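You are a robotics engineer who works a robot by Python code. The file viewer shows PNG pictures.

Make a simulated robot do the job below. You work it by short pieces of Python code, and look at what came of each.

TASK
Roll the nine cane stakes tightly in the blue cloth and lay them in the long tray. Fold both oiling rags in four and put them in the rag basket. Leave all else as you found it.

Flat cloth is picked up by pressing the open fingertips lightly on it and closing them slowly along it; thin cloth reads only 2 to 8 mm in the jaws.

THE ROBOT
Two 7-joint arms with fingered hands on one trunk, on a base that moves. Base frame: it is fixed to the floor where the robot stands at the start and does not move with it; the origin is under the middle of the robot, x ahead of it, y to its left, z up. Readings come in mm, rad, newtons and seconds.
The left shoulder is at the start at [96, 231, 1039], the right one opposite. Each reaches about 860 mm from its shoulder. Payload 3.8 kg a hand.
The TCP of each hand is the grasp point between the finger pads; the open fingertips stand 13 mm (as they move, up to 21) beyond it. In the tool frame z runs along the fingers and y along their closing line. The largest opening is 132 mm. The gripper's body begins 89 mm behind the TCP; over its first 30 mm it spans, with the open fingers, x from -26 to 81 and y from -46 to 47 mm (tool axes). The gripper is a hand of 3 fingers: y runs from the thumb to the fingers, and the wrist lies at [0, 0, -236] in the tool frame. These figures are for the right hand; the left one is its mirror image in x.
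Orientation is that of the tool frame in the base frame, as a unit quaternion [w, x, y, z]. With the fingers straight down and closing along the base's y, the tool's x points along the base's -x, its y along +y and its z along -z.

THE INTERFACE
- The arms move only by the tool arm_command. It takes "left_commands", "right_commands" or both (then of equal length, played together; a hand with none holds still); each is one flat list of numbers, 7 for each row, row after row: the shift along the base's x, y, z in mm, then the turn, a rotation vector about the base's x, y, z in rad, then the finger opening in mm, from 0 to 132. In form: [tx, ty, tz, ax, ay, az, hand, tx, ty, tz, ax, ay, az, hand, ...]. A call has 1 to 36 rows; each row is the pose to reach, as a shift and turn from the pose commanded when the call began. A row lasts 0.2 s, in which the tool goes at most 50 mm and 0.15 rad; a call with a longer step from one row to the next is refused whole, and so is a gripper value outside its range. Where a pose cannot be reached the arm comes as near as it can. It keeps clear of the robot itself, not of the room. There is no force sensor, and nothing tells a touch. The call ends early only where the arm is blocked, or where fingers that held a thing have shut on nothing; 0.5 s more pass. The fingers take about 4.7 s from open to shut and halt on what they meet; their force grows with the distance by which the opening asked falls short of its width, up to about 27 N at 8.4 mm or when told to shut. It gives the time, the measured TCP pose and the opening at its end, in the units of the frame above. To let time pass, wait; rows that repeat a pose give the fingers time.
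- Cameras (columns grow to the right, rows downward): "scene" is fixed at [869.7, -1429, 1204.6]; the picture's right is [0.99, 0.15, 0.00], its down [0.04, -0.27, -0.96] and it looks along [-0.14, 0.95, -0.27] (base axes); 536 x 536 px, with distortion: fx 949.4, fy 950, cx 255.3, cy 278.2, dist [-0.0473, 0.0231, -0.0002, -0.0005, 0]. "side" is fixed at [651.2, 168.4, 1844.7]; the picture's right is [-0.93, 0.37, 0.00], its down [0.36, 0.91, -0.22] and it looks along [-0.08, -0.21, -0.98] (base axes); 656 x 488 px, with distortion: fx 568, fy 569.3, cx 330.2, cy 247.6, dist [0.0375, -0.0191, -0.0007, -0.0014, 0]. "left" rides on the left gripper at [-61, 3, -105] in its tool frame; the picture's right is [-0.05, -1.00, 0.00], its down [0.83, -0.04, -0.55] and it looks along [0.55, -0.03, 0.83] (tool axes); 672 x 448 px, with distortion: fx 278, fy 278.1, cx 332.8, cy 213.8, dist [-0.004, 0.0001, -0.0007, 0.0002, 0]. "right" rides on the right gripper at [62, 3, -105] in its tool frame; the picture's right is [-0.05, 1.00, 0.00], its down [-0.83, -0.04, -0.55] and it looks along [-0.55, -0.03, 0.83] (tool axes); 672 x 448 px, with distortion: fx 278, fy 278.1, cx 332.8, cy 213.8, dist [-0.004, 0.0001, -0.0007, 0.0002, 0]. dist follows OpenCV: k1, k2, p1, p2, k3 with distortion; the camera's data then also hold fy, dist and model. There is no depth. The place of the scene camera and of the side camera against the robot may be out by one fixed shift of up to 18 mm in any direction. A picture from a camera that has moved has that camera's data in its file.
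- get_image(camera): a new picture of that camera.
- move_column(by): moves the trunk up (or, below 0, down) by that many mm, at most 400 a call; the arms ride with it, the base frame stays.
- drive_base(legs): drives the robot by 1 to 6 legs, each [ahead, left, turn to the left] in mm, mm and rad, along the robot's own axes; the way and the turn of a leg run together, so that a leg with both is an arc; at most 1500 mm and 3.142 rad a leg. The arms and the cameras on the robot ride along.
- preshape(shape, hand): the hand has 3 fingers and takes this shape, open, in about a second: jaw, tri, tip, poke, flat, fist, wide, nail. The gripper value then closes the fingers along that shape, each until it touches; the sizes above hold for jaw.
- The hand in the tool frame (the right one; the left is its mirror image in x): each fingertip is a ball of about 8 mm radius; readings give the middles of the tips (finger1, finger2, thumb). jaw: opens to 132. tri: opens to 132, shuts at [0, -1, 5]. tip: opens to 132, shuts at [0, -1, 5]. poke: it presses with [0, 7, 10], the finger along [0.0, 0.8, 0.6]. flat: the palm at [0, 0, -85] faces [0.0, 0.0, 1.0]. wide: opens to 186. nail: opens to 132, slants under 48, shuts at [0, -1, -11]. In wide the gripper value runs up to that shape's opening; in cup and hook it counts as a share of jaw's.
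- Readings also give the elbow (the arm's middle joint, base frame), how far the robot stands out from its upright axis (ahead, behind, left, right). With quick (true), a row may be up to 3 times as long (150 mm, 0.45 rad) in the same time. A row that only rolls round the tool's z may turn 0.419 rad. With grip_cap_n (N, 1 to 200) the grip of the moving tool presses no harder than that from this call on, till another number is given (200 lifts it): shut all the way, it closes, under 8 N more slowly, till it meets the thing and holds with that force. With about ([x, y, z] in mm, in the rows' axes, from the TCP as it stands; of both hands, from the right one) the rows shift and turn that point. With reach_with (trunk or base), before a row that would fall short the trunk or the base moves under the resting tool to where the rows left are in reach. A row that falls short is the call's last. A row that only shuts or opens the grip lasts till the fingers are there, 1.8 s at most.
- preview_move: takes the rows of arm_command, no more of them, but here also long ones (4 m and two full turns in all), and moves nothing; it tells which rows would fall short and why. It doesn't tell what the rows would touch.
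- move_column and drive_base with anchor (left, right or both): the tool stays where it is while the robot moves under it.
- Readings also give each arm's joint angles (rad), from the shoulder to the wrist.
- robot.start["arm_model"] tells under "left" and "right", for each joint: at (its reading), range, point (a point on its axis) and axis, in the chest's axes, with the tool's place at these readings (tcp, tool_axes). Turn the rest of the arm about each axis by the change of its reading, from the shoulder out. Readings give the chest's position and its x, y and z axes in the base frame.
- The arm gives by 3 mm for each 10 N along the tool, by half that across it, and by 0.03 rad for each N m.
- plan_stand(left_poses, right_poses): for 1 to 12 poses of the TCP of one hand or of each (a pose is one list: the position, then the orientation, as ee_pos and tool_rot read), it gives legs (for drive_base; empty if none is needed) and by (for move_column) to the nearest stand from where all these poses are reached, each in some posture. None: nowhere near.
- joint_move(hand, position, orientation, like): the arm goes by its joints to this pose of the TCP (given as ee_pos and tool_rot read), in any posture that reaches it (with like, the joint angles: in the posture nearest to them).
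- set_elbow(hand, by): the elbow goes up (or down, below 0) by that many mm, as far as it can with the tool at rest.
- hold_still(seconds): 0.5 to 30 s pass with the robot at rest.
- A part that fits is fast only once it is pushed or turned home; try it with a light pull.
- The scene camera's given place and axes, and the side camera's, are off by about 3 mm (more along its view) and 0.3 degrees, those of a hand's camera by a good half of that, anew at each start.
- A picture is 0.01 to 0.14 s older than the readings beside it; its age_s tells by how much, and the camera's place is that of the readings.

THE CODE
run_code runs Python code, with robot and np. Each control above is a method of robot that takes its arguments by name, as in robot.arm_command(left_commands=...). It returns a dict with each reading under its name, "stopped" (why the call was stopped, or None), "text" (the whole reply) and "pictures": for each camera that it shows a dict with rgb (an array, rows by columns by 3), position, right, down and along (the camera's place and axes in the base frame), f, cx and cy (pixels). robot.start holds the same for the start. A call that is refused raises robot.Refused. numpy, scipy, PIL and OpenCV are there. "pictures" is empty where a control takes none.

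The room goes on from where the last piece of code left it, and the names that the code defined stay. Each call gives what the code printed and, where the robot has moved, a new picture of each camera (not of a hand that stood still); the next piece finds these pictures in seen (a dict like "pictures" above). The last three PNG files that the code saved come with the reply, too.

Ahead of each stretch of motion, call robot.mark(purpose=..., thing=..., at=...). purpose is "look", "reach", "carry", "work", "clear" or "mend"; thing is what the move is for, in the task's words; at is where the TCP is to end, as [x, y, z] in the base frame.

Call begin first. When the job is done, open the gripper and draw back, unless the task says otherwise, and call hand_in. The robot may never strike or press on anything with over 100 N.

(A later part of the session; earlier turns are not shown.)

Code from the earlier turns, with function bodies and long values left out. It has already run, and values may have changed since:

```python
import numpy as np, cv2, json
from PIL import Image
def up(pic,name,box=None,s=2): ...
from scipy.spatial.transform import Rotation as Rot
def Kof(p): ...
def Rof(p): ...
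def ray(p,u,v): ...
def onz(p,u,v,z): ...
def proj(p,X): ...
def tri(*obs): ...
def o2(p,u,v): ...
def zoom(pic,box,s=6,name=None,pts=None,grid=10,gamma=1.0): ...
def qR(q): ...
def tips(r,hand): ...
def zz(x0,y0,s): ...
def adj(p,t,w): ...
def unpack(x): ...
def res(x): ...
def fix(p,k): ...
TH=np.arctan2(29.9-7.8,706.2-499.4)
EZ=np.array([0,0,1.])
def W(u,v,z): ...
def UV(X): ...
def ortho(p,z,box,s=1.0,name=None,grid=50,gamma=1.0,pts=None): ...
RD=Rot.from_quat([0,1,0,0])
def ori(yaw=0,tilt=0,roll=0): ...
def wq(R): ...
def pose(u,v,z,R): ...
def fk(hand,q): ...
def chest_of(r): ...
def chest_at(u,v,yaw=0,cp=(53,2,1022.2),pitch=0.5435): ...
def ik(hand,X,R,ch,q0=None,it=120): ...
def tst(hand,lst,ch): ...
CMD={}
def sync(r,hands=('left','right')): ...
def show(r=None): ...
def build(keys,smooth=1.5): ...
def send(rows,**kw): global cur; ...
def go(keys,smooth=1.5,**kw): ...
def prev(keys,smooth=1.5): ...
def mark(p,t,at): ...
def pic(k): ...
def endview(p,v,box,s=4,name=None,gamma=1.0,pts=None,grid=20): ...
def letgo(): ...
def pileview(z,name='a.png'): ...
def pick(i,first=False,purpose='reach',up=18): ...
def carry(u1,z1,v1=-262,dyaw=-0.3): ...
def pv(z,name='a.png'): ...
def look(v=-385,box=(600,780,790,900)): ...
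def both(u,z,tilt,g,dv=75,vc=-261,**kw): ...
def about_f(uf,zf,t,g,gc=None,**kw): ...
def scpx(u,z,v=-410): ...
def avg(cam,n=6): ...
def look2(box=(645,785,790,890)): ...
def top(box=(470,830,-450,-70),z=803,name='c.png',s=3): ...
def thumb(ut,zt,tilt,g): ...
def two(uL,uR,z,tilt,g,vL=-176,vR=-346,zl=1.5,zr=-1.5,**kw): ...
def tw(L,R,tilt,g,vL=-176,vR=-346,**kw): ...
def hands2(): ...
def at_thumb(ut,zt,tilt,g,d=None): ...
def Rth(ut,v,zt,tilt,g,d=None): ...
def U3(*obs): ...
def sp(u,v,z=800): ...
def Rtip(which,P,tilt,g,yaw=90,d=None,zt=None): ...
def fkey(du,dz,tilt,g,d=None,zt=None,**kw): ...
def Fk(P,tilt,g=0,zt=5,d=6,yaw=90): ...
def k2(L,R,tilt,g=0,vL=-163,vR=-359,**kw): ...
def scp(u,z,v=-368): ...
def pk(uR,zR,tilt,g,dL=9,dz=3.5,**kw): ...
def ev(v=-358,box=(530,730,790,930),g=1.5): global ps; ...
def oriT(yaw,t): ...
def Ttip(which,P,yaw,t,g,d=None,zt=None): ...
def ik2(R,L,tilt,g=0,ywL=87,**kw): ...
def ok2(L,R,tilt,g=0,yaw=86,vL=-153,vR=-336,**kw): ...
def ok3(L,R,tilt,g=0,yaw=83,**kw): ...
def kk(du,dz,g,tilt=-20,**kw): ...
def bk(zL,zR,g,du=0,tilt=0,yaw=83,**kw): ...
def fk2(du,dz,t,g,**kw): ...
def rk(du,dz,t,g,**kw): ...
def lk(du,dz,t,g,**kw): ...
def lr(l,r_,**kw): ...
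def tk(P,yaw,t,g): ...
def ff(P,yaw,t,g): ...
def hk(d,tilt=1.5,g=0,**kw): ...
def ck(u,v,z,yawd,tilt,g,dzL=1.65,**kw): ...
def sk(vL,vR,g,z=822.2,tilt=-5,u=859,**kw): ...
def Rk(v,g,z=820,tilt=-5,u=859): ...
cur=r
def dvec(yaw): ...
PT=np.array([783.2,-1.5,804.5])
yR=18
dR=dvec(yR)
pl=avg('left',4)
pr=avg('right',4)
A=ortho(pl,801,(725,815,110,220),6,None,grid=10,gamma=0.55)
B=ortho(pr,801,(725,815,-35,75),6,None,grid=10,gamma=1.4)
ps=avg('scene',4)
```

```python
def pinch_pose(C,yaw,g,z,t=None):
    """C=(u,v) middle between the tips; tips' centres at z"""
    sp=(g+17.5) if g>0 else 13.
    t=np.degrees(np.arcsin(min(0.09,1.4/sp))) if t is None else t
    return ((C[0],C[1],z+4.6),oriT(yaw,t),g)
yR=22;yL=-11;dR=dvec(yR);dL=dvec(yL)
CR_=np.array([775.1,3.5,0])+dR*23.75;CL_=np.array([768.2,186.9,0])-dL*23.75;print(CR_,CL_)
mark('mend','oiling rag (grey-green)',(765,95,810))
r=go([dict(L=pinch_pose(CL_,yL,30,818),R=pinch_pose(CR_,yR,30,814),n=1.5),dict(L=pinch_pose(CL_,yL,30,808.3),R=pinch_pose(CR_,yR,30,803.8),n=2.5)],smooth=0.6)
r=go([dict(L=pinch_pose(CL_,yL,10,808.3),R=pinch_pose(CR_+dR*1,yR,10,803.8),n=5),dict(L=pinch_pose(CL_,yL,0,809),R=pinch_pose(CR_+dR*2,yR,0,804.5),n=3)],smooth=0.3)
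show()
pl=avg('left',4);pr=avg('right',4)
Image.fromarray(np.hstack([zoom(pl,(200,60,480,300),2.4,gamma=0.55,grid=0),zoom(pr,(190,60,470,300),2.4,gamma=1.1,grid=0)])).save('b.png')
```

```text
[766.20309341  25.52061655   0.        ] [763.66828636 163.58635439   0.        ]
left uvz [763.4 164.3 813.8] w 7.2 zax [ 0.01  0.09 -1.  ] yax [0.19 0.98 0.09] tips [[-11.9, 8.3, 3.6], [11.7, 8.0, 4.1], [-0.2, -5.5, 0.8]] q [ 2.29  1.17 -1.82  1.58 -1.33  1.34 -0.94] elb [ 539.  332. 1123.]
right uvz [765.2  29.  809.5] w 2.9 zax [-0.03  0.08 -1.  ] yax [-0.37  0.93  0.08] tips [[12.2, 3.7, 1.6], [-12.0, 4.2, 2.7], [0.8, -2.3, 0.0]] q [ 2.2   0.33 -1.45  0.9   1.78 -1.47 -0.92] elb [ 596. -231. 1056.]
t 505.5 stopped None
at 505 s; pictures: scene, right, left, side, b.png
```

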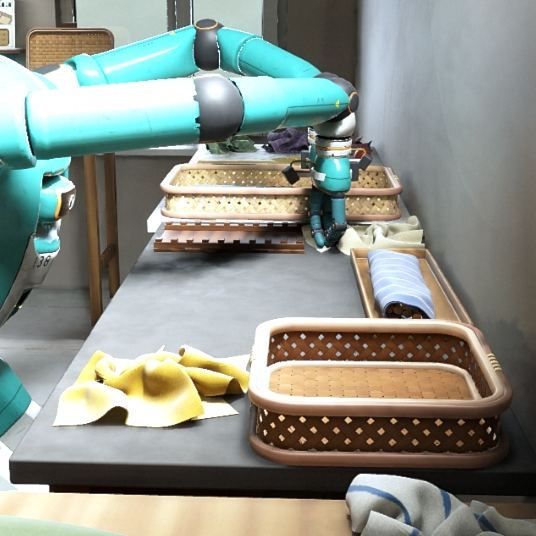

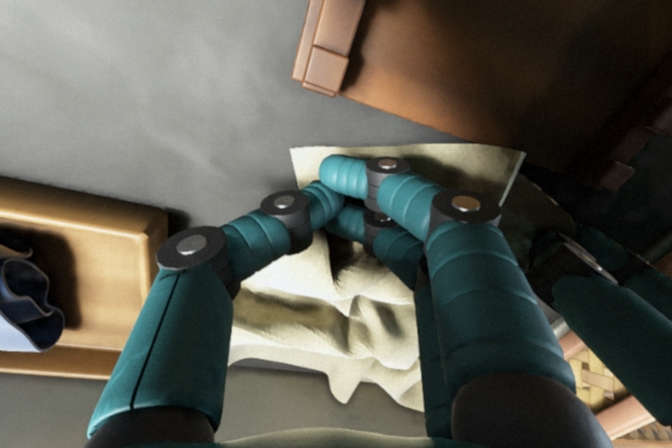

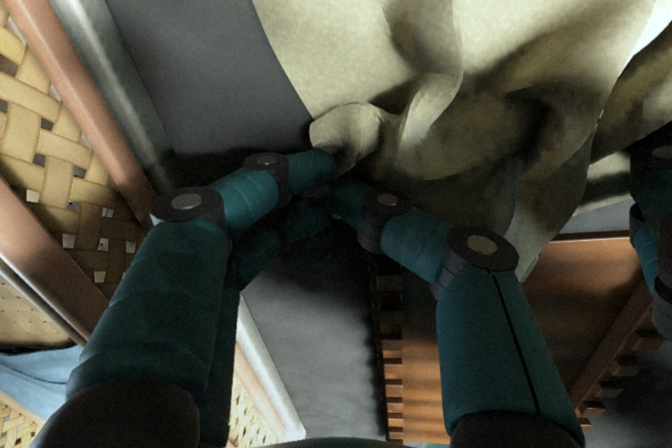

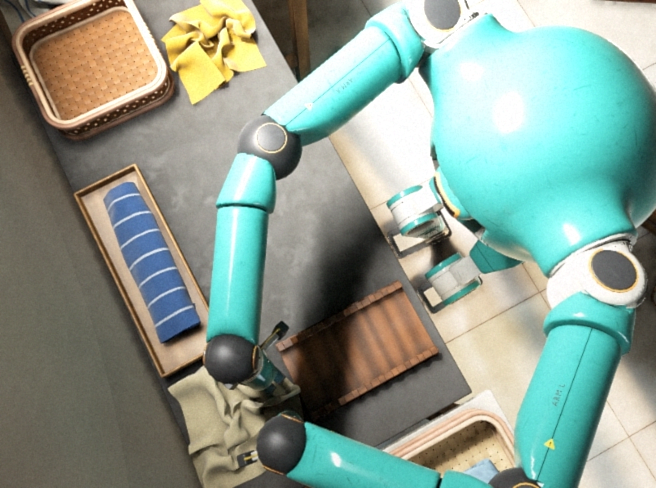

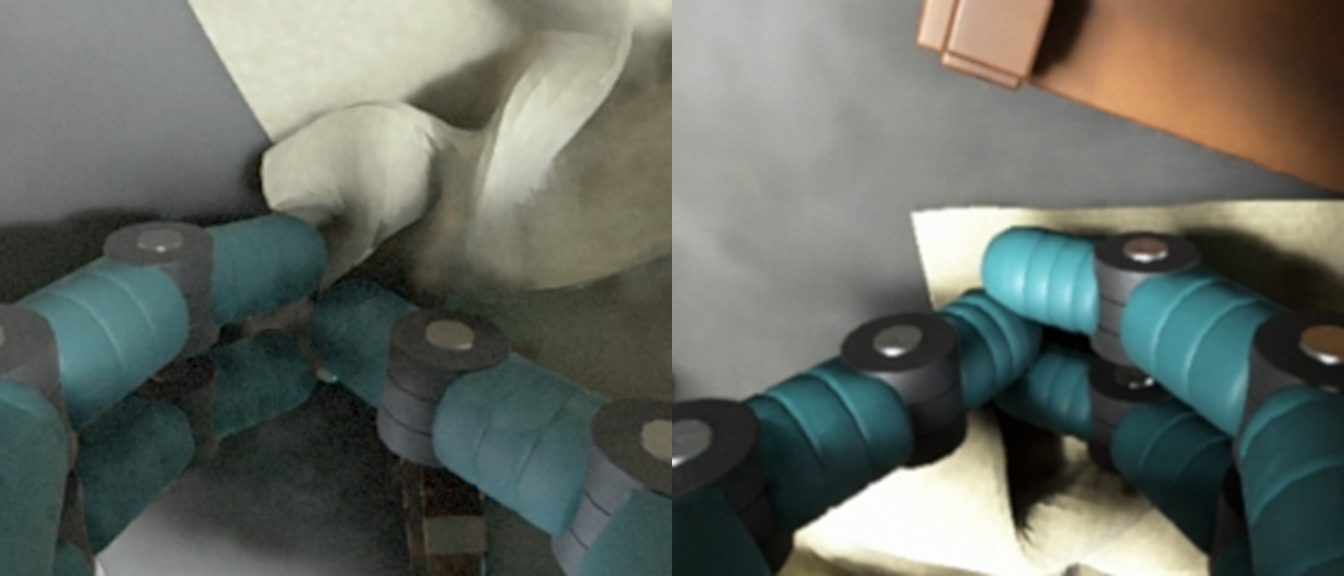

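```python
r=go([dict(L=(tuple(UV(CMD['left'][0])+[0,0,22]),None,0),R=(tuple(UV(CMD['right'][0])+[0,0,16]),None,0),n=3)],smooth=0.8)
show()
pl=avg('left',4);pr=avg('right',4)
Image.fromarray(np.hstack([zoom(pl,(200,60,480,300),2.4,gamma=0.55,grid=0),zoom(pr,(190,60,470,300),2.4,gamma=1.1,grid=0)])).save('b.png')
ps=avg('scene',4);endview(ps,20,(710,850,785,870),7,'a.png',grid=10,gamma=1.0)
ortho(pr,801,(720,815,-25,95),6,'c.png',grid=10,gamma=1.3);None
```

```text
STOPPED stopped in row 4 (right hand): the held thing left the tool; the commanded pose is now the measured one clock: 507.0
left_ee_pos: [742.1, 244.9, 835.3]
left_tool_rot: [0.001, 0.041, 0.998, 0.043]
left_width: 4.0
left_shape: jaw
left_fingertips: [[-11.9, 8.3, 3.6], [11.7, 8.0, 4.1], [-0.8, -6.0, 2.8]]
left_joint angles: [2.323, 1.176, -1.799, 1.569, -1.312, 1.386, -0.948]
left_elbow: [498.0, 389.0, 1130.9]
right_ee_pos: [758.1, 109.5, 825.6]
right_tool_rot: [-0.009, -0.241, 0.97, 0.041]
right_width: 0.0
right_shape: jaw
right_fingertips: [[12.1, 5.8, 3.7], [-12.0, 5.2, 3.9], [-0.4, -3.5, 1.8]]
right_joint angles: [2.225, 0.335, -1.431, 0.894, 1.787, -1.494, -0.922]
right_elbow: [616.0, -165.9, 10
left uvz [763.9 164.7 835.3] w 4.0 zax [ 0.01  0.08 -1.  ] yax [0.19 0.98 0.09] tips [[-11.9, 8.3, 3.6], [11.7, 8.0, 4.1], [-0.8, -6.0, 2.8]] q [ 2.32  1.18 -1.8   1.57 -1.31  1.39 -0.95] elb [ 537.  334. 1131.]
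right uvz [765.4  28.3 825.6] w 0.0 zax [-0.03  0.08 -1.  ] yax [-0.37  0.93  0.08] tips [[12.1, 5.8, 3.7], [-12.0, 5.2, 3.9], [-0.4, -3.5, 1.8]] q [ 2.22  0.34 -1.43  0.89  1.79 -1.49 -0.92] elb [ 595. -230. 1064.]
t 507.0 stopped stopped in row 4 (right hand): the held thing left the tool; the commanded pose is now the measured one
at 507 s; pictures: scene, right, left, side, b.png, a.png, c.png
```

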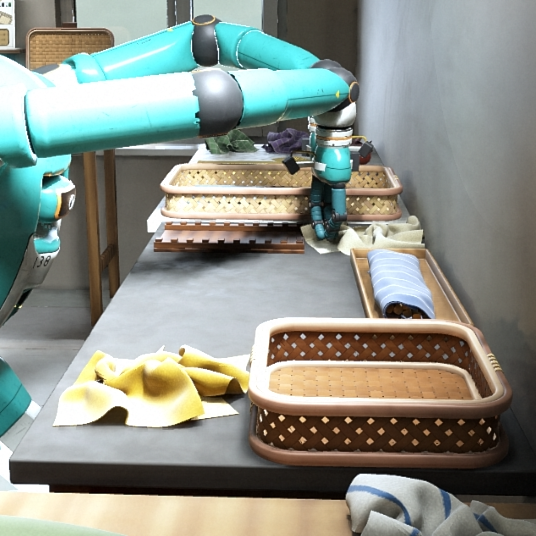

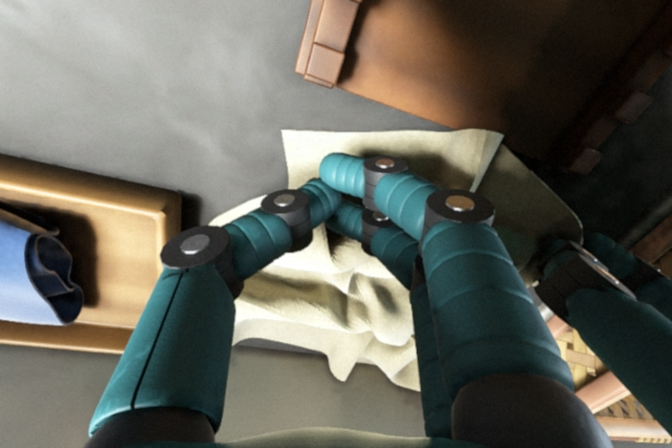

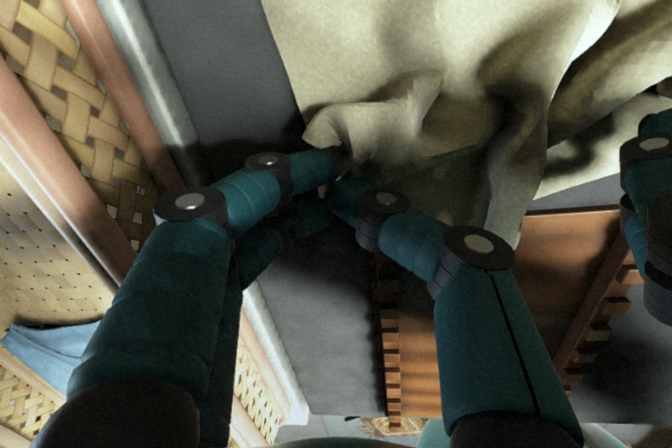

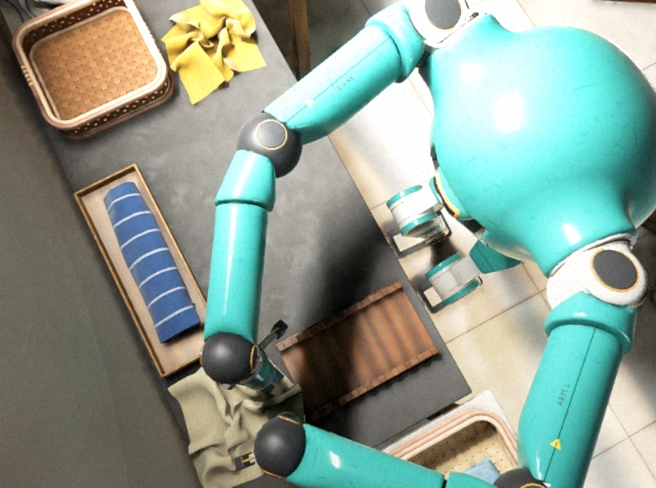

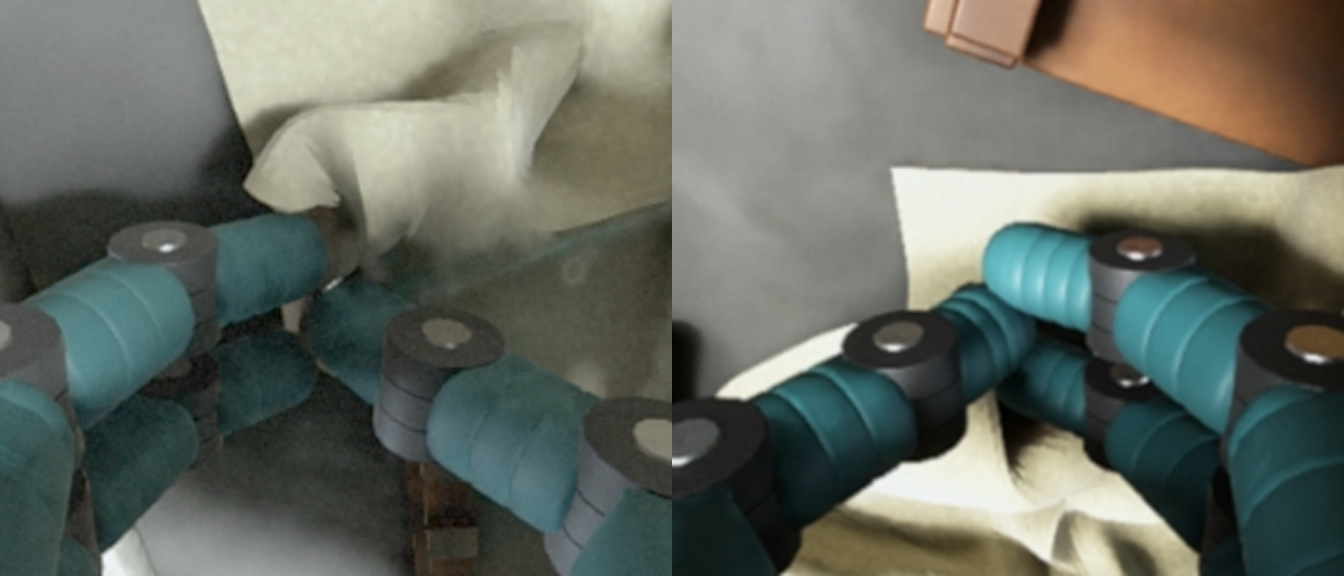

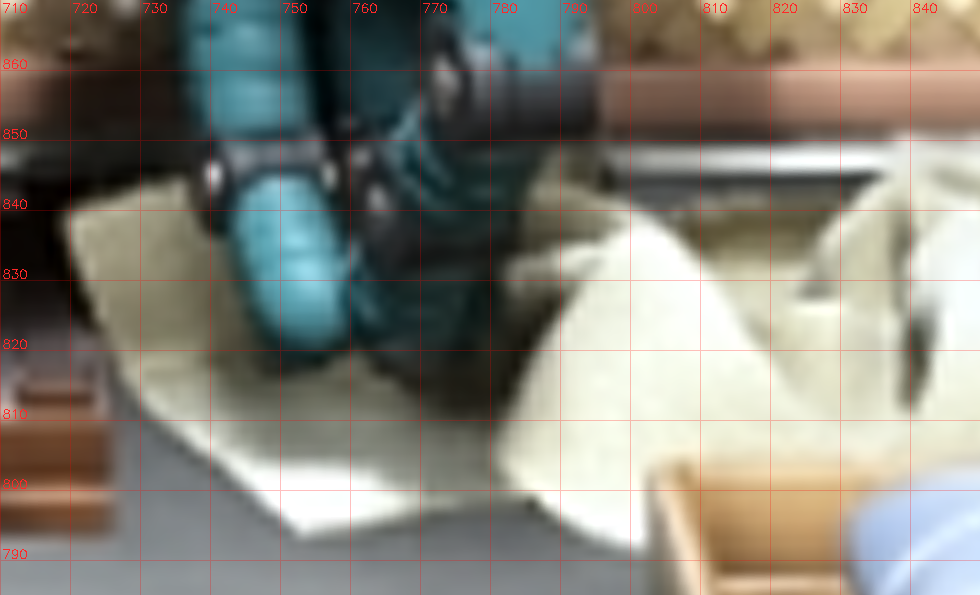

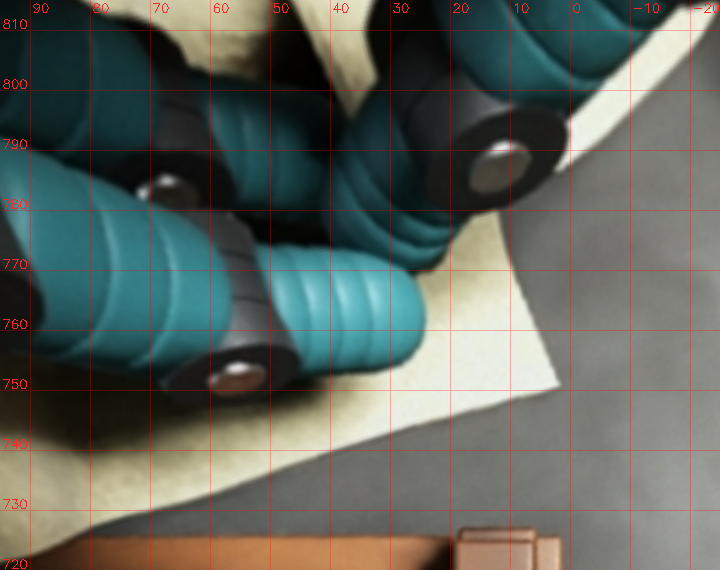

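```python
print(CMD['left'][2],CMD['right'][2]);CMD['left'][2]=0
yR=17;dR=dvec(yR);PT=np.array([769.4,12.0,0])
def pinchT(PT,yaw,g,z,t,d=None):
    """thumb stays at PT; z = told height of the fingers' tips"""
    dd=dvec(yaw);sp=(g+17.5) if d is None else 2*d
    return Ttip('f',np.r_[(PT+dd*sp)[:2],z],yaw,t,g,d=d)
mark('mend','oiling rag (grey-green)',(765,25,810))
r=go([dict(R=pinchT(PT,yR,28,822,-2.5),n=5),dict(R=pinchT(PT,yR,28,803.3,-2.5),n=3)],smooth=0.8)
r=go([dict(R=pinchT(PT,yR,10,803.3,-2.5),n=5)],smooth=0.3)
show()
pr=avg('right',3)
Image.fromarray(zoom(pr,(190,60,470,300),3,gamma=1.1,grid=0)).save('b.png')
```

```text
0.0 0.0
left uvz [763.7 164.8 835.2] w 4.0 zax [ 0.01  0.08 -1.  ] yax [0.19 0.98 0.09] tips [[-11.9, 8.3, 3.6], [11.7, 8.0, 4.1], [-0.8, -6.0, 2.8]] q [ 2.32  1.18 -1.8   1.57 -1.31  1.39 -0.95] elb [ 537.  334. 1131.]
right uvz [764.7  25.5 810.1] w 12.2 zax [ 0.02 -0.04 -1.  ] yax [-0.29  0.96 -0.04] tips [[12.1, 11.8, 3.8], [-12.1, 13.1, 5.2], [-0.1, -12.5, 2.2]] q [ 2.24  0.27 -1.48  0.85  1.72 -1.53 -0.81] elb [ 589. -210. 1061.]
t 510.9 stopped None
at 511 s; pictures: scene, right, side, b.png
```

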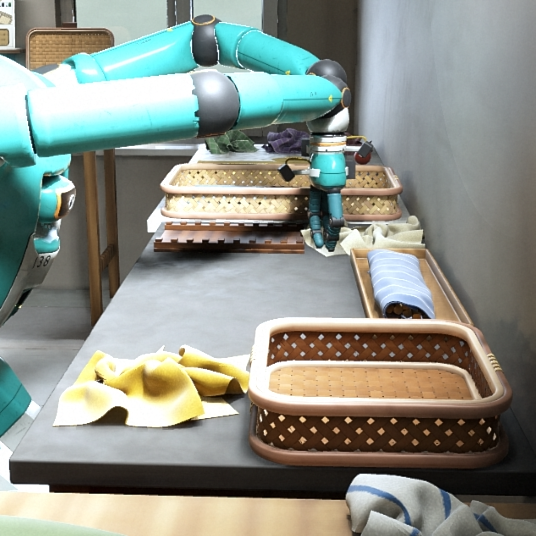

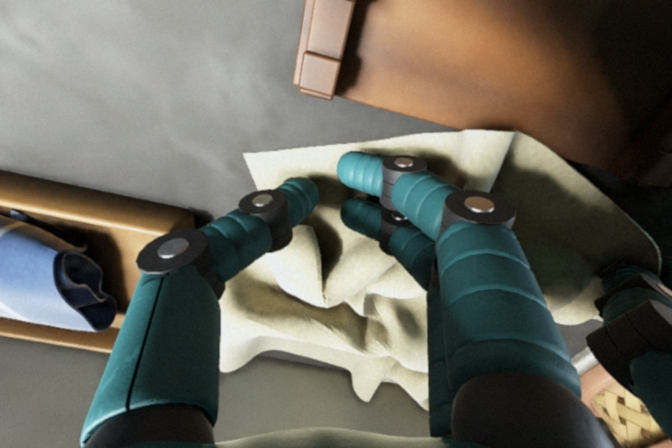

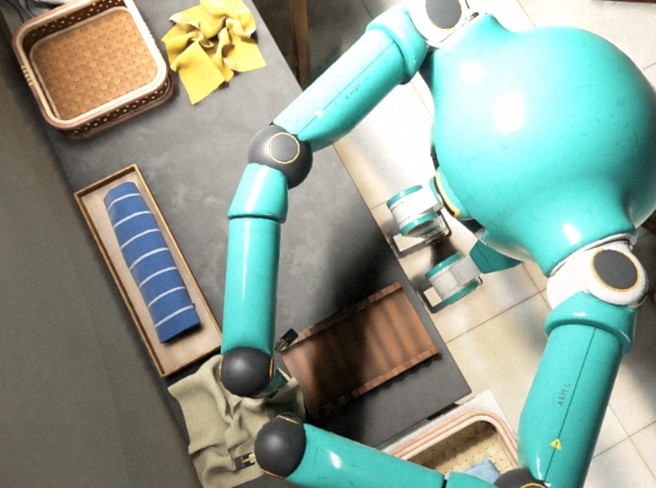

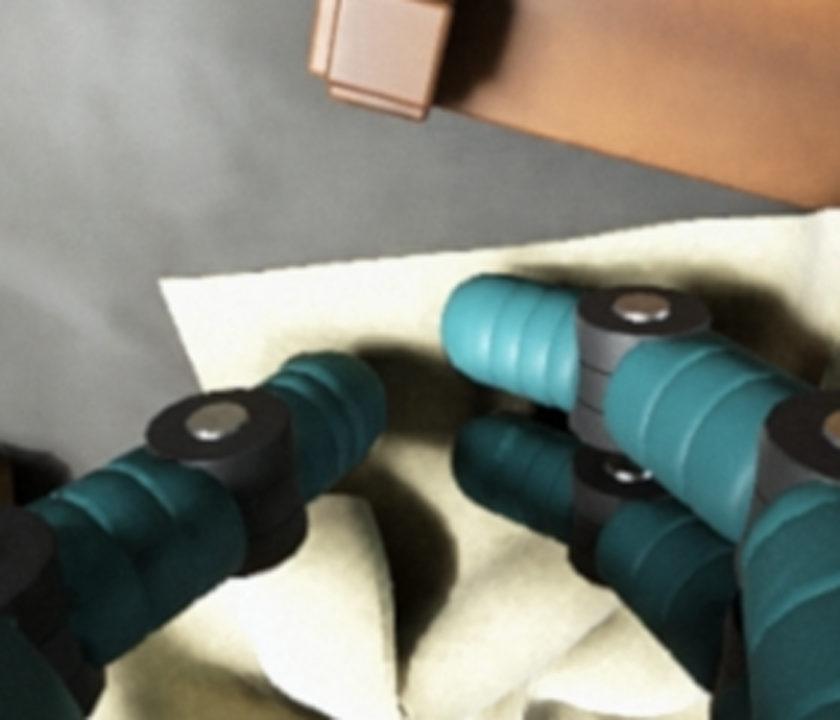

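```python
c=UV(onz(pr,243.5,153,801));e1=UV(onz(pr,256.5,189,801))-c;e2_=UV(onz(pr,330,144.5,801))-c;e1/=np.linalg.norm(e1);e2_/=np.linalg.norm(e2_);print(c.round(1),e1.round(2),e2_.round(2))
yR=float(np.degrees(np.arctan2(-e2_[0],e2_[1])));dR=dvec(yR);PT=c+e1*19-dR*7;PT[2]=0;print(yR,PT)
r=go([dict(R=(tuple(UV(CMD['right'][0])+[0,0,10]),None,14),n=1.2),dict(R=pinchT(PT,yR,32,816,0.5),n=4),dict(R=pinchT(PT,yR,32,802,0.5),n=2.5)],smooth=0.8)
r=go([dict(R=pinchT(PT,yR,11,802,1.0),n=5.5)],smooth=0.3)
show()
pr=avg('right',3)
Image.fromarray(zoom(pr,(190,60,470,300),3,gamma=1.1,grid=0)).save('b.png')
```

```text
[758.7 -15.2 801. ] [0.92 0.4  0.  ] [-0.35  0.94  0.  ]
20.700045517380342 [778.62884667 -14.20831968   0.        ]
left uvz [763.6 164.8 835.5] w 4.0 zax [ 0.01  0.08 -1.  ] yax [0.19 0.98 0.09] tips [[-11.9, 8.3, 3.6], [11.7, 8.0, 4.1], [-0.8, -6.0, 2.8]] q [ 2.32  1.18 -1.8   1.57 -1.31  1.39 -0.95] elb [ 537.  334. 1131.]
right uvz [ 7.738e+02 -6.000e-01  8.077e+02] w 11.9 zax [-0.    0.02 -1.  ] yax [-0.35  0.94  0.02] tips [[12.0, 7.8, 2.1], [-11.7, 9.2, 2.6], [-0.2, -6.1, -0.1]] q [ 2.21  0.38 -1.48  0.95  1.75 -1.49 -0.89] elb [ 598. -246. 1060.]
t 514.9 stopped None
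at 515 s; pictures: scene, right, side, b.png
```

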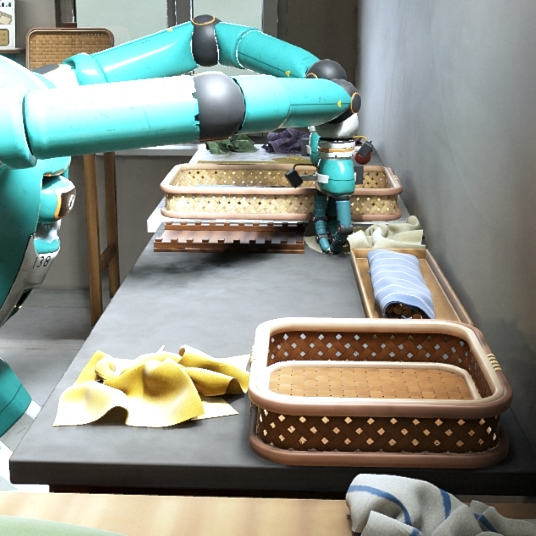

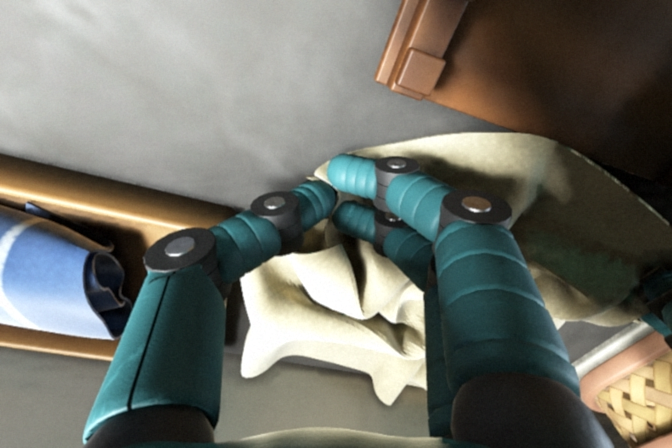

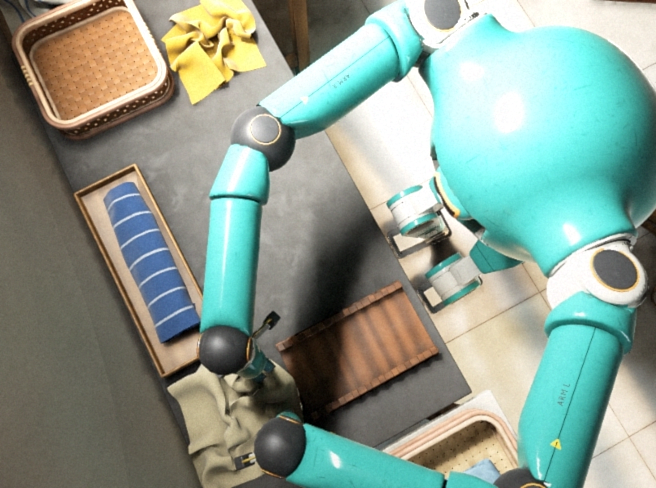

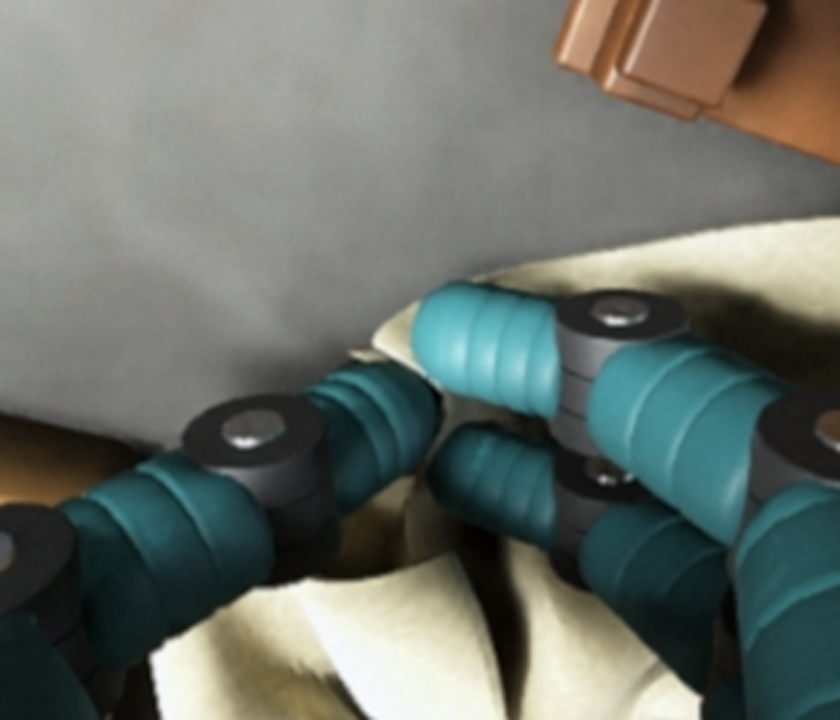

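```python
p0=UV(CMD['right'][0])
r=go([dict(R=(tuple(p0+[0,0,1]),None,0),n=3)],smooth=0.3)
mark('work','oiling rag (grey-green)',(760,85,880))
r=go([dict(R=(tuple(p0+[0,0,10]),None,0),n=1.5),dict(L=((758,175,872),oriT(-5,3),0),R=((762,-8,868),oriT(10,0),0),n=4)],smooth=0.8)
show()
pl=avg('left',3);pr=avg('right',3)
Image.fromarray(np.hstack([zoom(pl,(140,0,560,400),1.6,gamma=0.7,grid=0),zoom(pr,(110,0,530,400),1.6,gamma=1.1,grid=0)])).save('b.png')
```

```text
left uvz [757.8 174.7 872.5] w 3.6 zax [ 0.    0.05 -1.  ] yax [0.09 0.99 0.05] tips [[-11.9, 8.3, 3.6], [11.7, 8.0, 4.1], [-0.8, -6.0, 2.8]] q [ 2.37  1.23 -1.77  1.57 -1.26  1.46 -0.9 ] elb [ 523.  346. 1143.]
right uvz [762.2  -8.4 868. ] w 2.2 zax [ 0.  0. -1.] yax [-0.18  0.98 -0.  ] tips [[12.0, 5.8, 3.7], [-11.7, 6.9, 3.5], [-0.4, -4.3, 1.9]] q [ 2.29  0.44 -1.43  1.03  1.78 -1.58 -0.67] elb [ 596. -258. 1094.]
t 518.2 stopped None
at 518 s; pictures: scene, right, left, side, b.png
```

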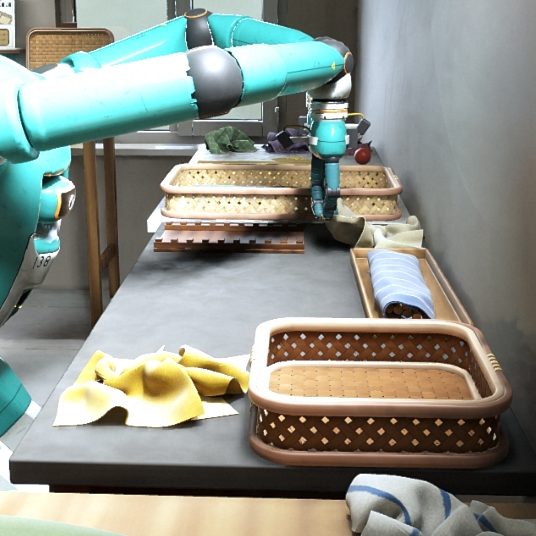

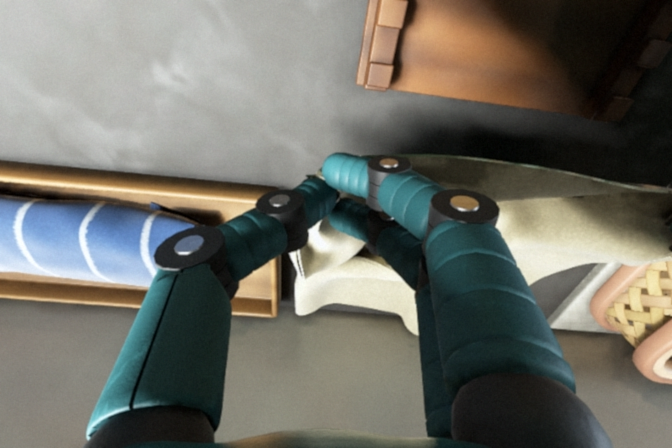

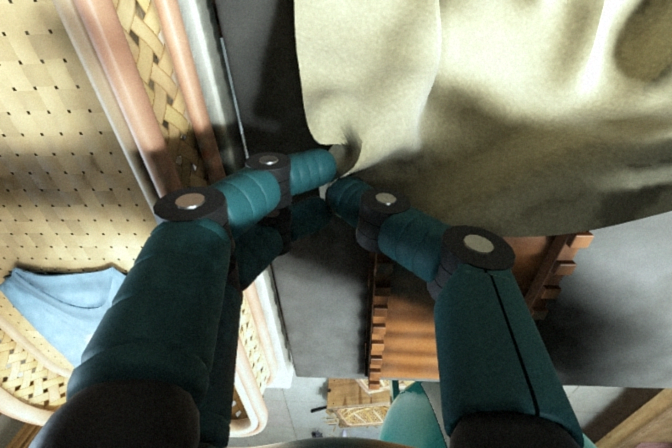

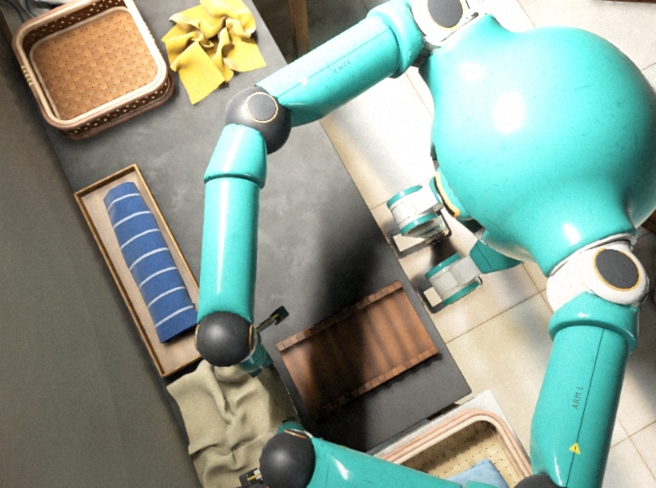

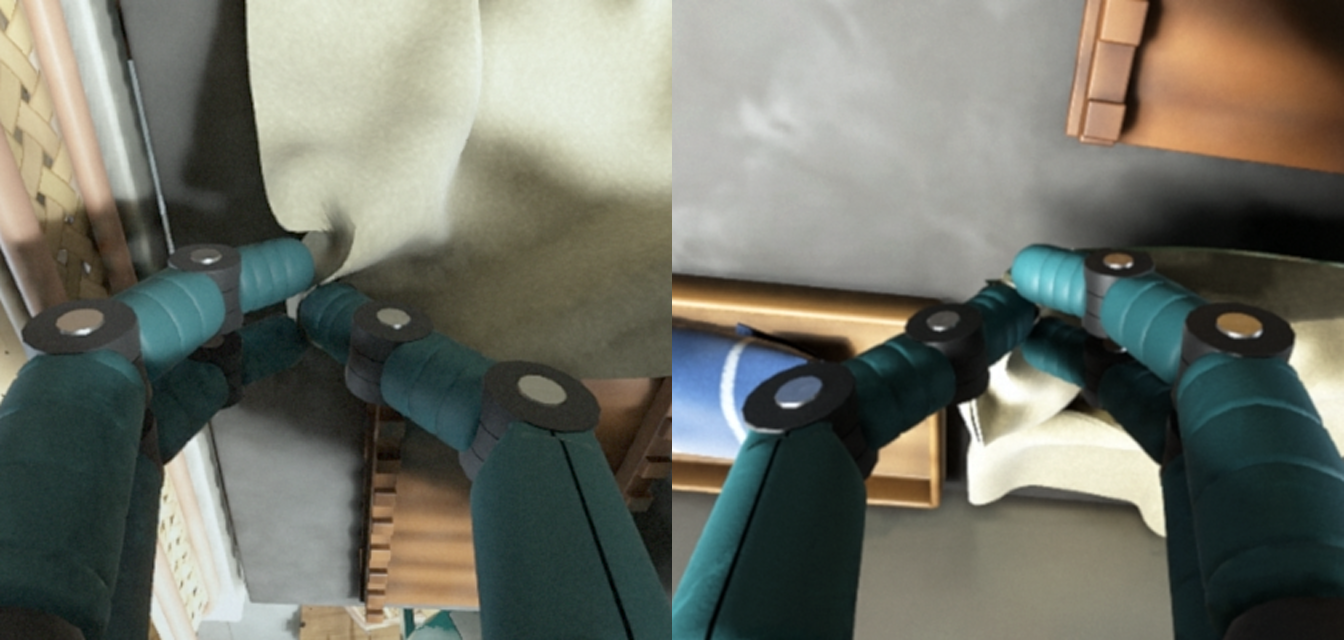

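```python
def gk(u,v,z,sp,g=0,roll=0,dz=1.7,dl=(0,0),**kw):
    R_=Rot.from_rotvec(EZ*TH)*Rot.from_euler('y',roll,degrees=True)*RD
    return dict(L=((u+dl[0],v+sp/2,z+dz+dl[1]),R_,g),R=((u,v-sp/2,z-dz),R_,g),**kw)
mark('carry','oiling rag (grey-green)',(600,-230,1100))
keys=[gk(775,82,960,198,n=3),gk(745,72,1060,205,n=3),gk(690,40,1112,205,n=2),gk(600,-55,1112,205,n=3)]
rr=prev(keys,2)
```

```text
13 rows: every row is in reach
left fingertips at the last pose, as now bent (base frame): [[602.0, 120.0, 1110.0], [579.0, 118.0, 1110.0], [592.0, 105.0, 1112.0]]
right fingertips at the last pose, as now bent (base frame): [[601.0, -88.0, 1106.0], [625.0, -85.0, 1106.0], [614.0, -98.0, 1108.0]]
at 518 s; pictures: scene, side
```

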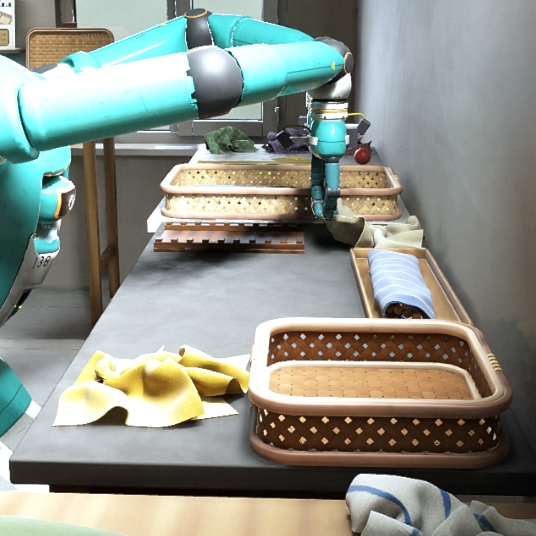

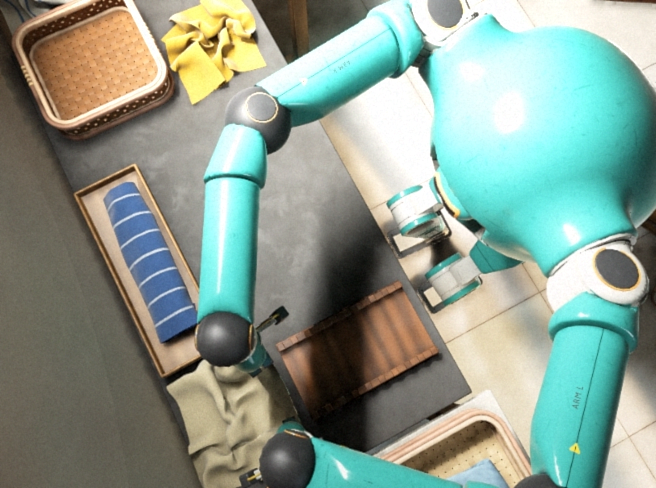

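```python
r=go(keys,smooth=2);show()
pl=avg('left',3);pr=avg('right',3)
Image.fromarray(np.hstack([zoom(pl,(140,0,672,400),1.3,gamma=0.7,grid=0),zoom(pr,(140,0,672,400),1.3,gamma=1.0,grid=0)])).save('b.png')
ps=avg('scene',3);endview(ps,-150,(480,760,780,1150),2.6,'a.png',grid=20,gamma=1.0);None
```

```text
left uvz [ 599.3   46.4 1114.6] w 3.6 zax [ 0. -0. -1.] yax [ 0.  1. -0.] tips [[-12.2, 7.8, 5.6], [12.2, 7.3, 3.8], [-0.8, -6.0, 2.8]] q [ 2.84  1.14 -1.52  1.68 -0.84  1.84 -0.36] elb [ 480.  302. 1251.]
right uvz [ 599.6 -156.2 1111.2] w 1.8 zax [ 0.    0.01 -1.  ] yax [0.   1.   0.01] tips [[12.3, 6.9, 4.6], [-11.7, 6.9, 3.5], [-0.4, -4.3, 1.9]] q [ 2.64  1.02 -1.22  1.64  2.2  -1.94 -0.19] elb [ 523. -419. 1222.]
t 521.2 stopped None
at 522 s; pictures: scene, right, left, side, b.png, a.png
```

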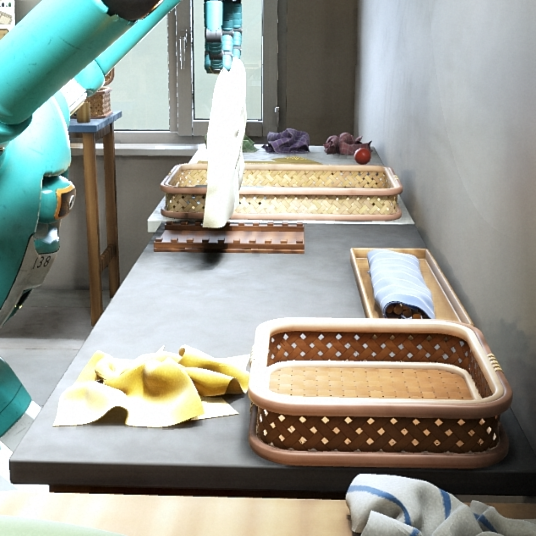

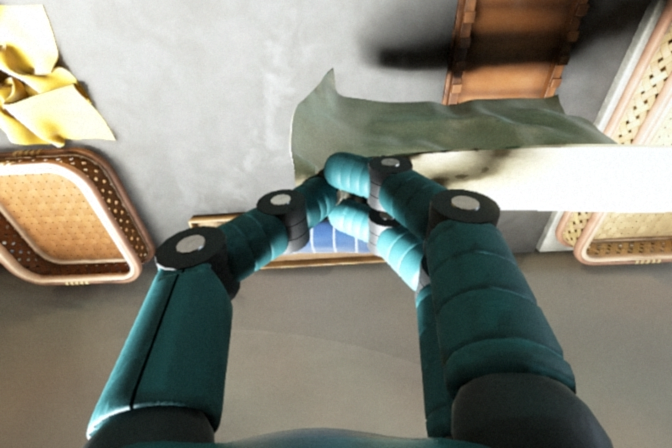

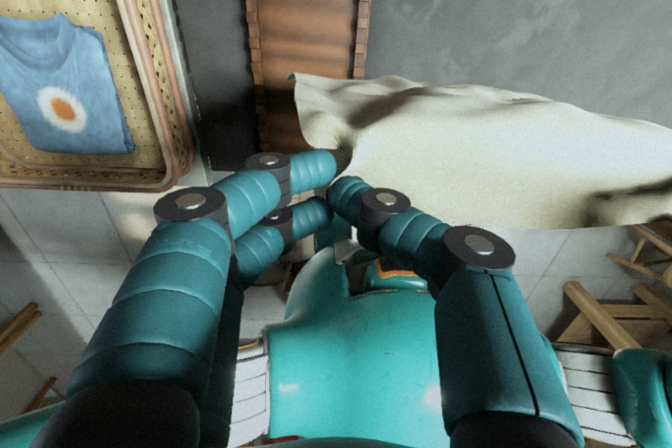

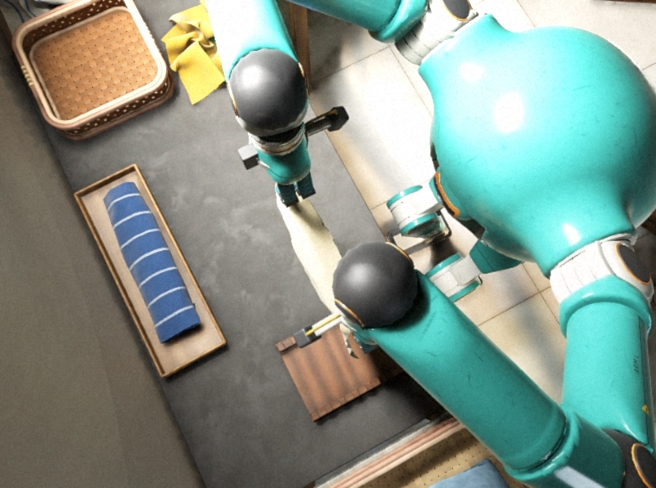

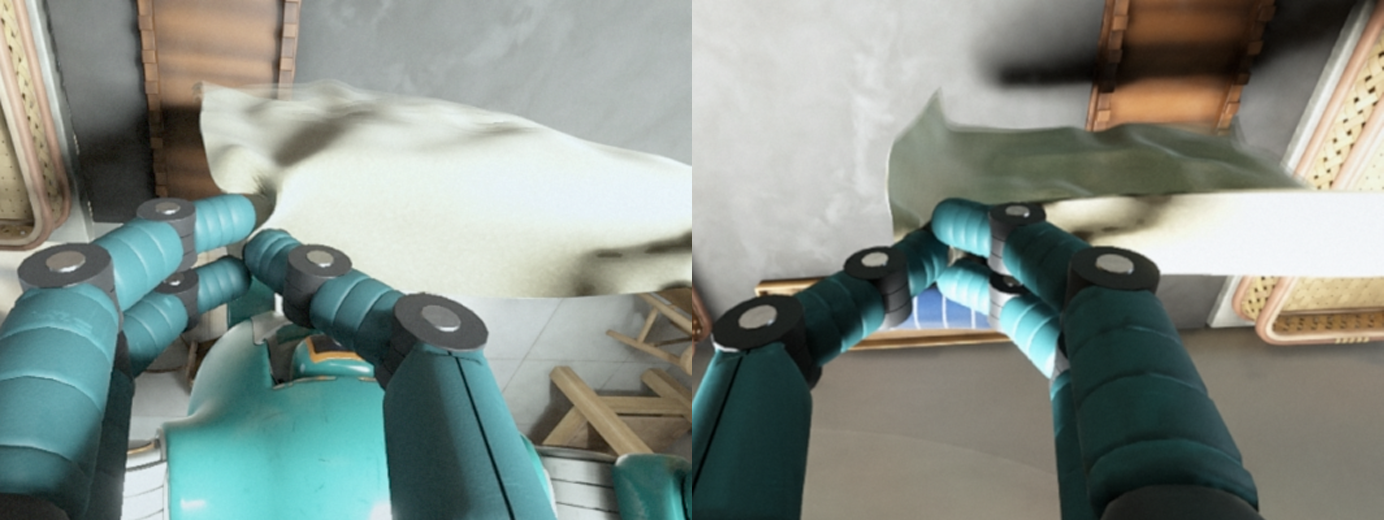

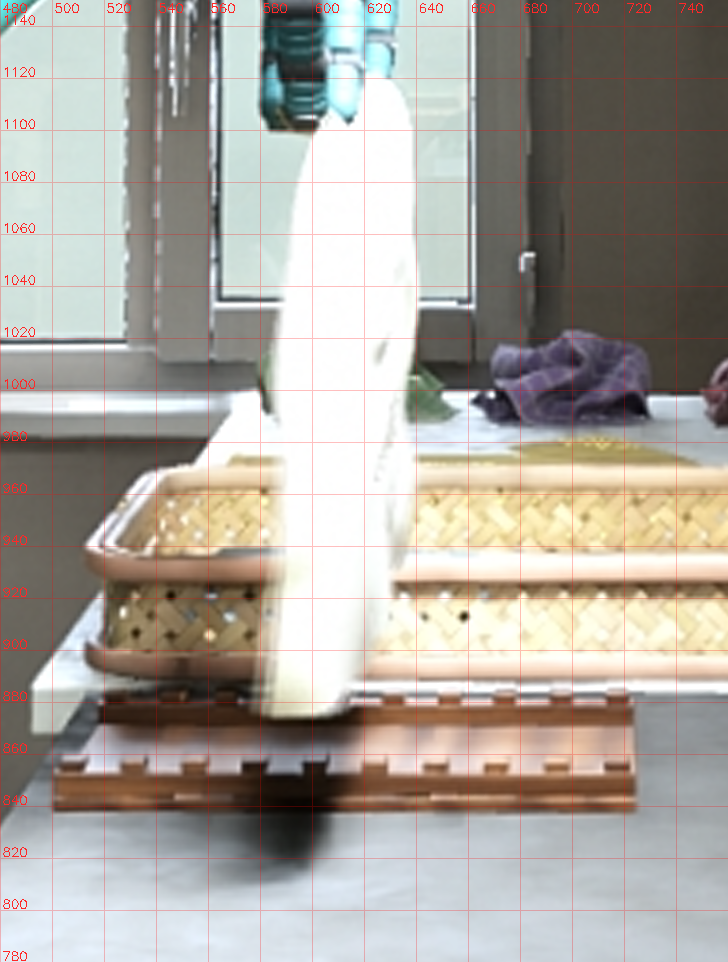

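```python
r=robot.drive_base(legs=[[-25,-175,0]]);cur=r;sync(r);print(r['stopped'],UV(np.array([*r['robot x, y, heading'][:2],0])).round(1),r['robot x, y, heading'][2])
show()
mark('work','oiling rag (grey-green), first fold',(650,-232,922))
keys=[gk(500,-232,1062,205,n=3),gk(500,-232,1040,205,n=1.5),gk(545,-232,1012,205,n=2.5),gk(650,-232,922,205,n=6)]
rr=prev(keys,1.5)
```

```text
None [ 158.  -250.3    0. ] 0.108
left uvz [ 574.1 -129.9 1114.7] w 3.6 zax [ 0. -0. -1.] yax [ 0.  1. -0.] tips [[-12.2, 7.8, 5.6], [12.2, 7.3, 3.8], [-0.8, -6.0, 2.8]] q [ 2.84  1.14 -1.52  1.68 -0.84  1.84 -0.36] elb [ 454.  126. 1251.]
right uvz [ 574.9 -332.7 1111.5] w 1.4 zax [ 0.    0.01 -1.  ] yax [0.   1.   0.01] tips [[12.3, 6.9, 4.6], [-12.5, 6.5, 5.3], [-0.4, -4.3, 1.9]] q [ 2.64  1.01 -1.22  1.64  2.2  -1.94 -0.2 ] elb [ 499. -594. 1222.]
t 526.8 stopped None
15 rows: every row is in reach
left fingertips at the last pose, as now bent (base frame): [[671.0, -51.0, 919.0], [647.0, -54.0, 920.0], [661.0, -66.0, 922.0]]
right fingertips at the last pose, as now bent (base frame): [[669.0, -258.0, 916.0], [693.0, -255.0, 915.0], [682.0, -269.0, 918.0]]
at 527 s; pictures: scene, right, left, side
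```

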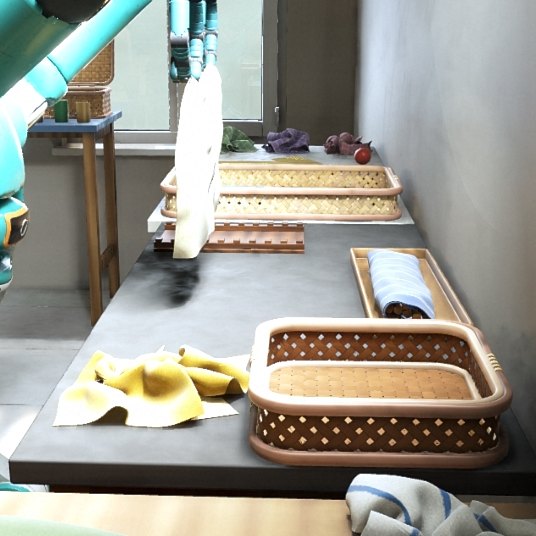

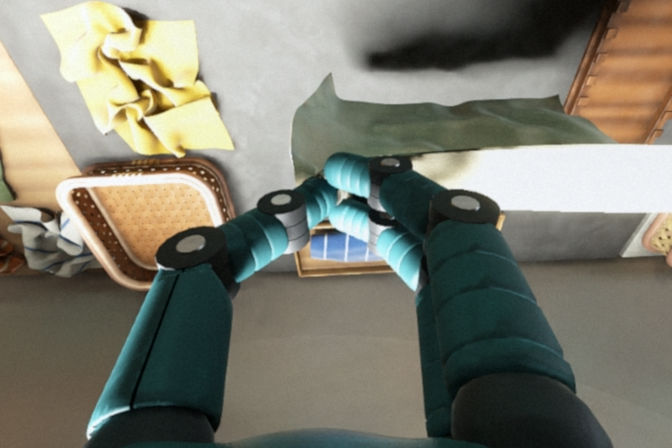

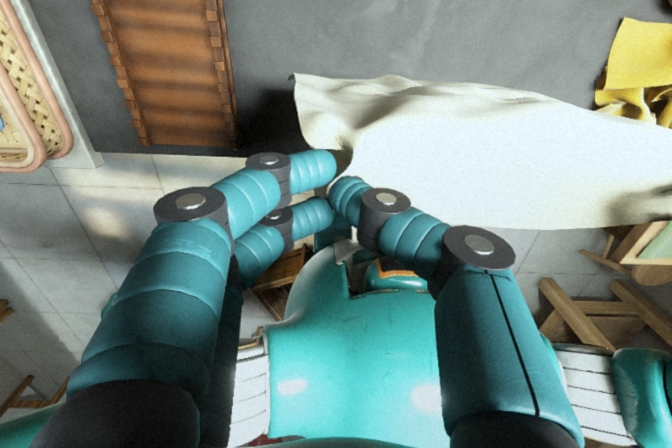

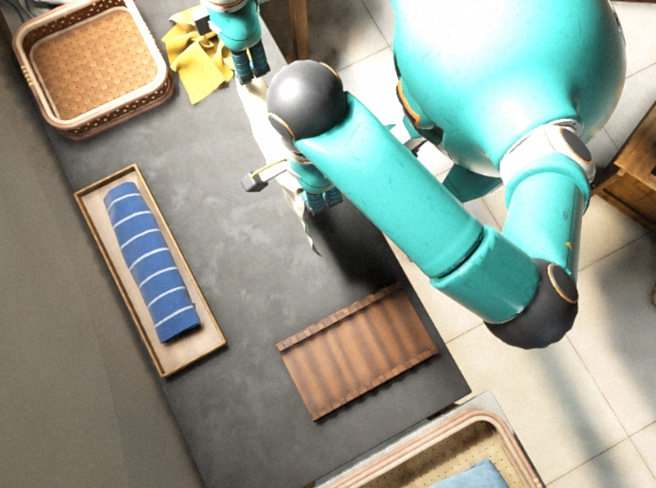

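```python
mark('work','oiling rag (grey-green), first fold',(712,-232,922))
keys=[gk(552,-232,1062,205,n=2),gk(556,-232,1042,205,n=1.2),gk(602,-232,1014,205,n=2.5),gk(712,-232,922,205,n=6)]
r=go(keys,smooth=1.5);show()
pl=avg('left',3);pr=avg('right',3)
Image.fromarray(np.hstack([zoom(pl,(140,0,672,400),1.3,gamma=0.8,grid=0),zoom(pr,(140,0,672,400),1.3,gamma=1.0,grid=0)])).save('b.png')
ps=avg('scene',3);endview(ps,-355,(530,780,785,960),4,'a.png',grid=10,gamma=1.5)
top((530,780,-400,-70),801,s=3)
```

```text
left uvz [ 712.5 -131.5  925. ] w 3.6 zax [-0. -0. -1.] yax [ 0.  1. -0.] tips [[-12.2, 7.8, 5.6], [12.2, 7.3, 3.8], [-0.8, -6.0, 2.8]] q [ 2.41  1.02 -1.59  1.54 -1.19  1.55 -0.56] elb [ 530.  106. 1156.]
right uvz [ 711.4 -333.2  922.1] w 1.4 zax [-0.  0. -1.] yax [-0.  1.  0.] tips [[12.3, 6.9, 4.6], [-12.5, 6.5, 5.3], [-0.4, -4.3, 1.9]] q [ 2.29  0.92 -1.38  1.5   1.85 -1.65 -0.48] elb [ 551. -584. 1126.]
t 530.3 stopped None
at 530 s; pictures: scene, right, left, side, b.png, a.png, c.png
```

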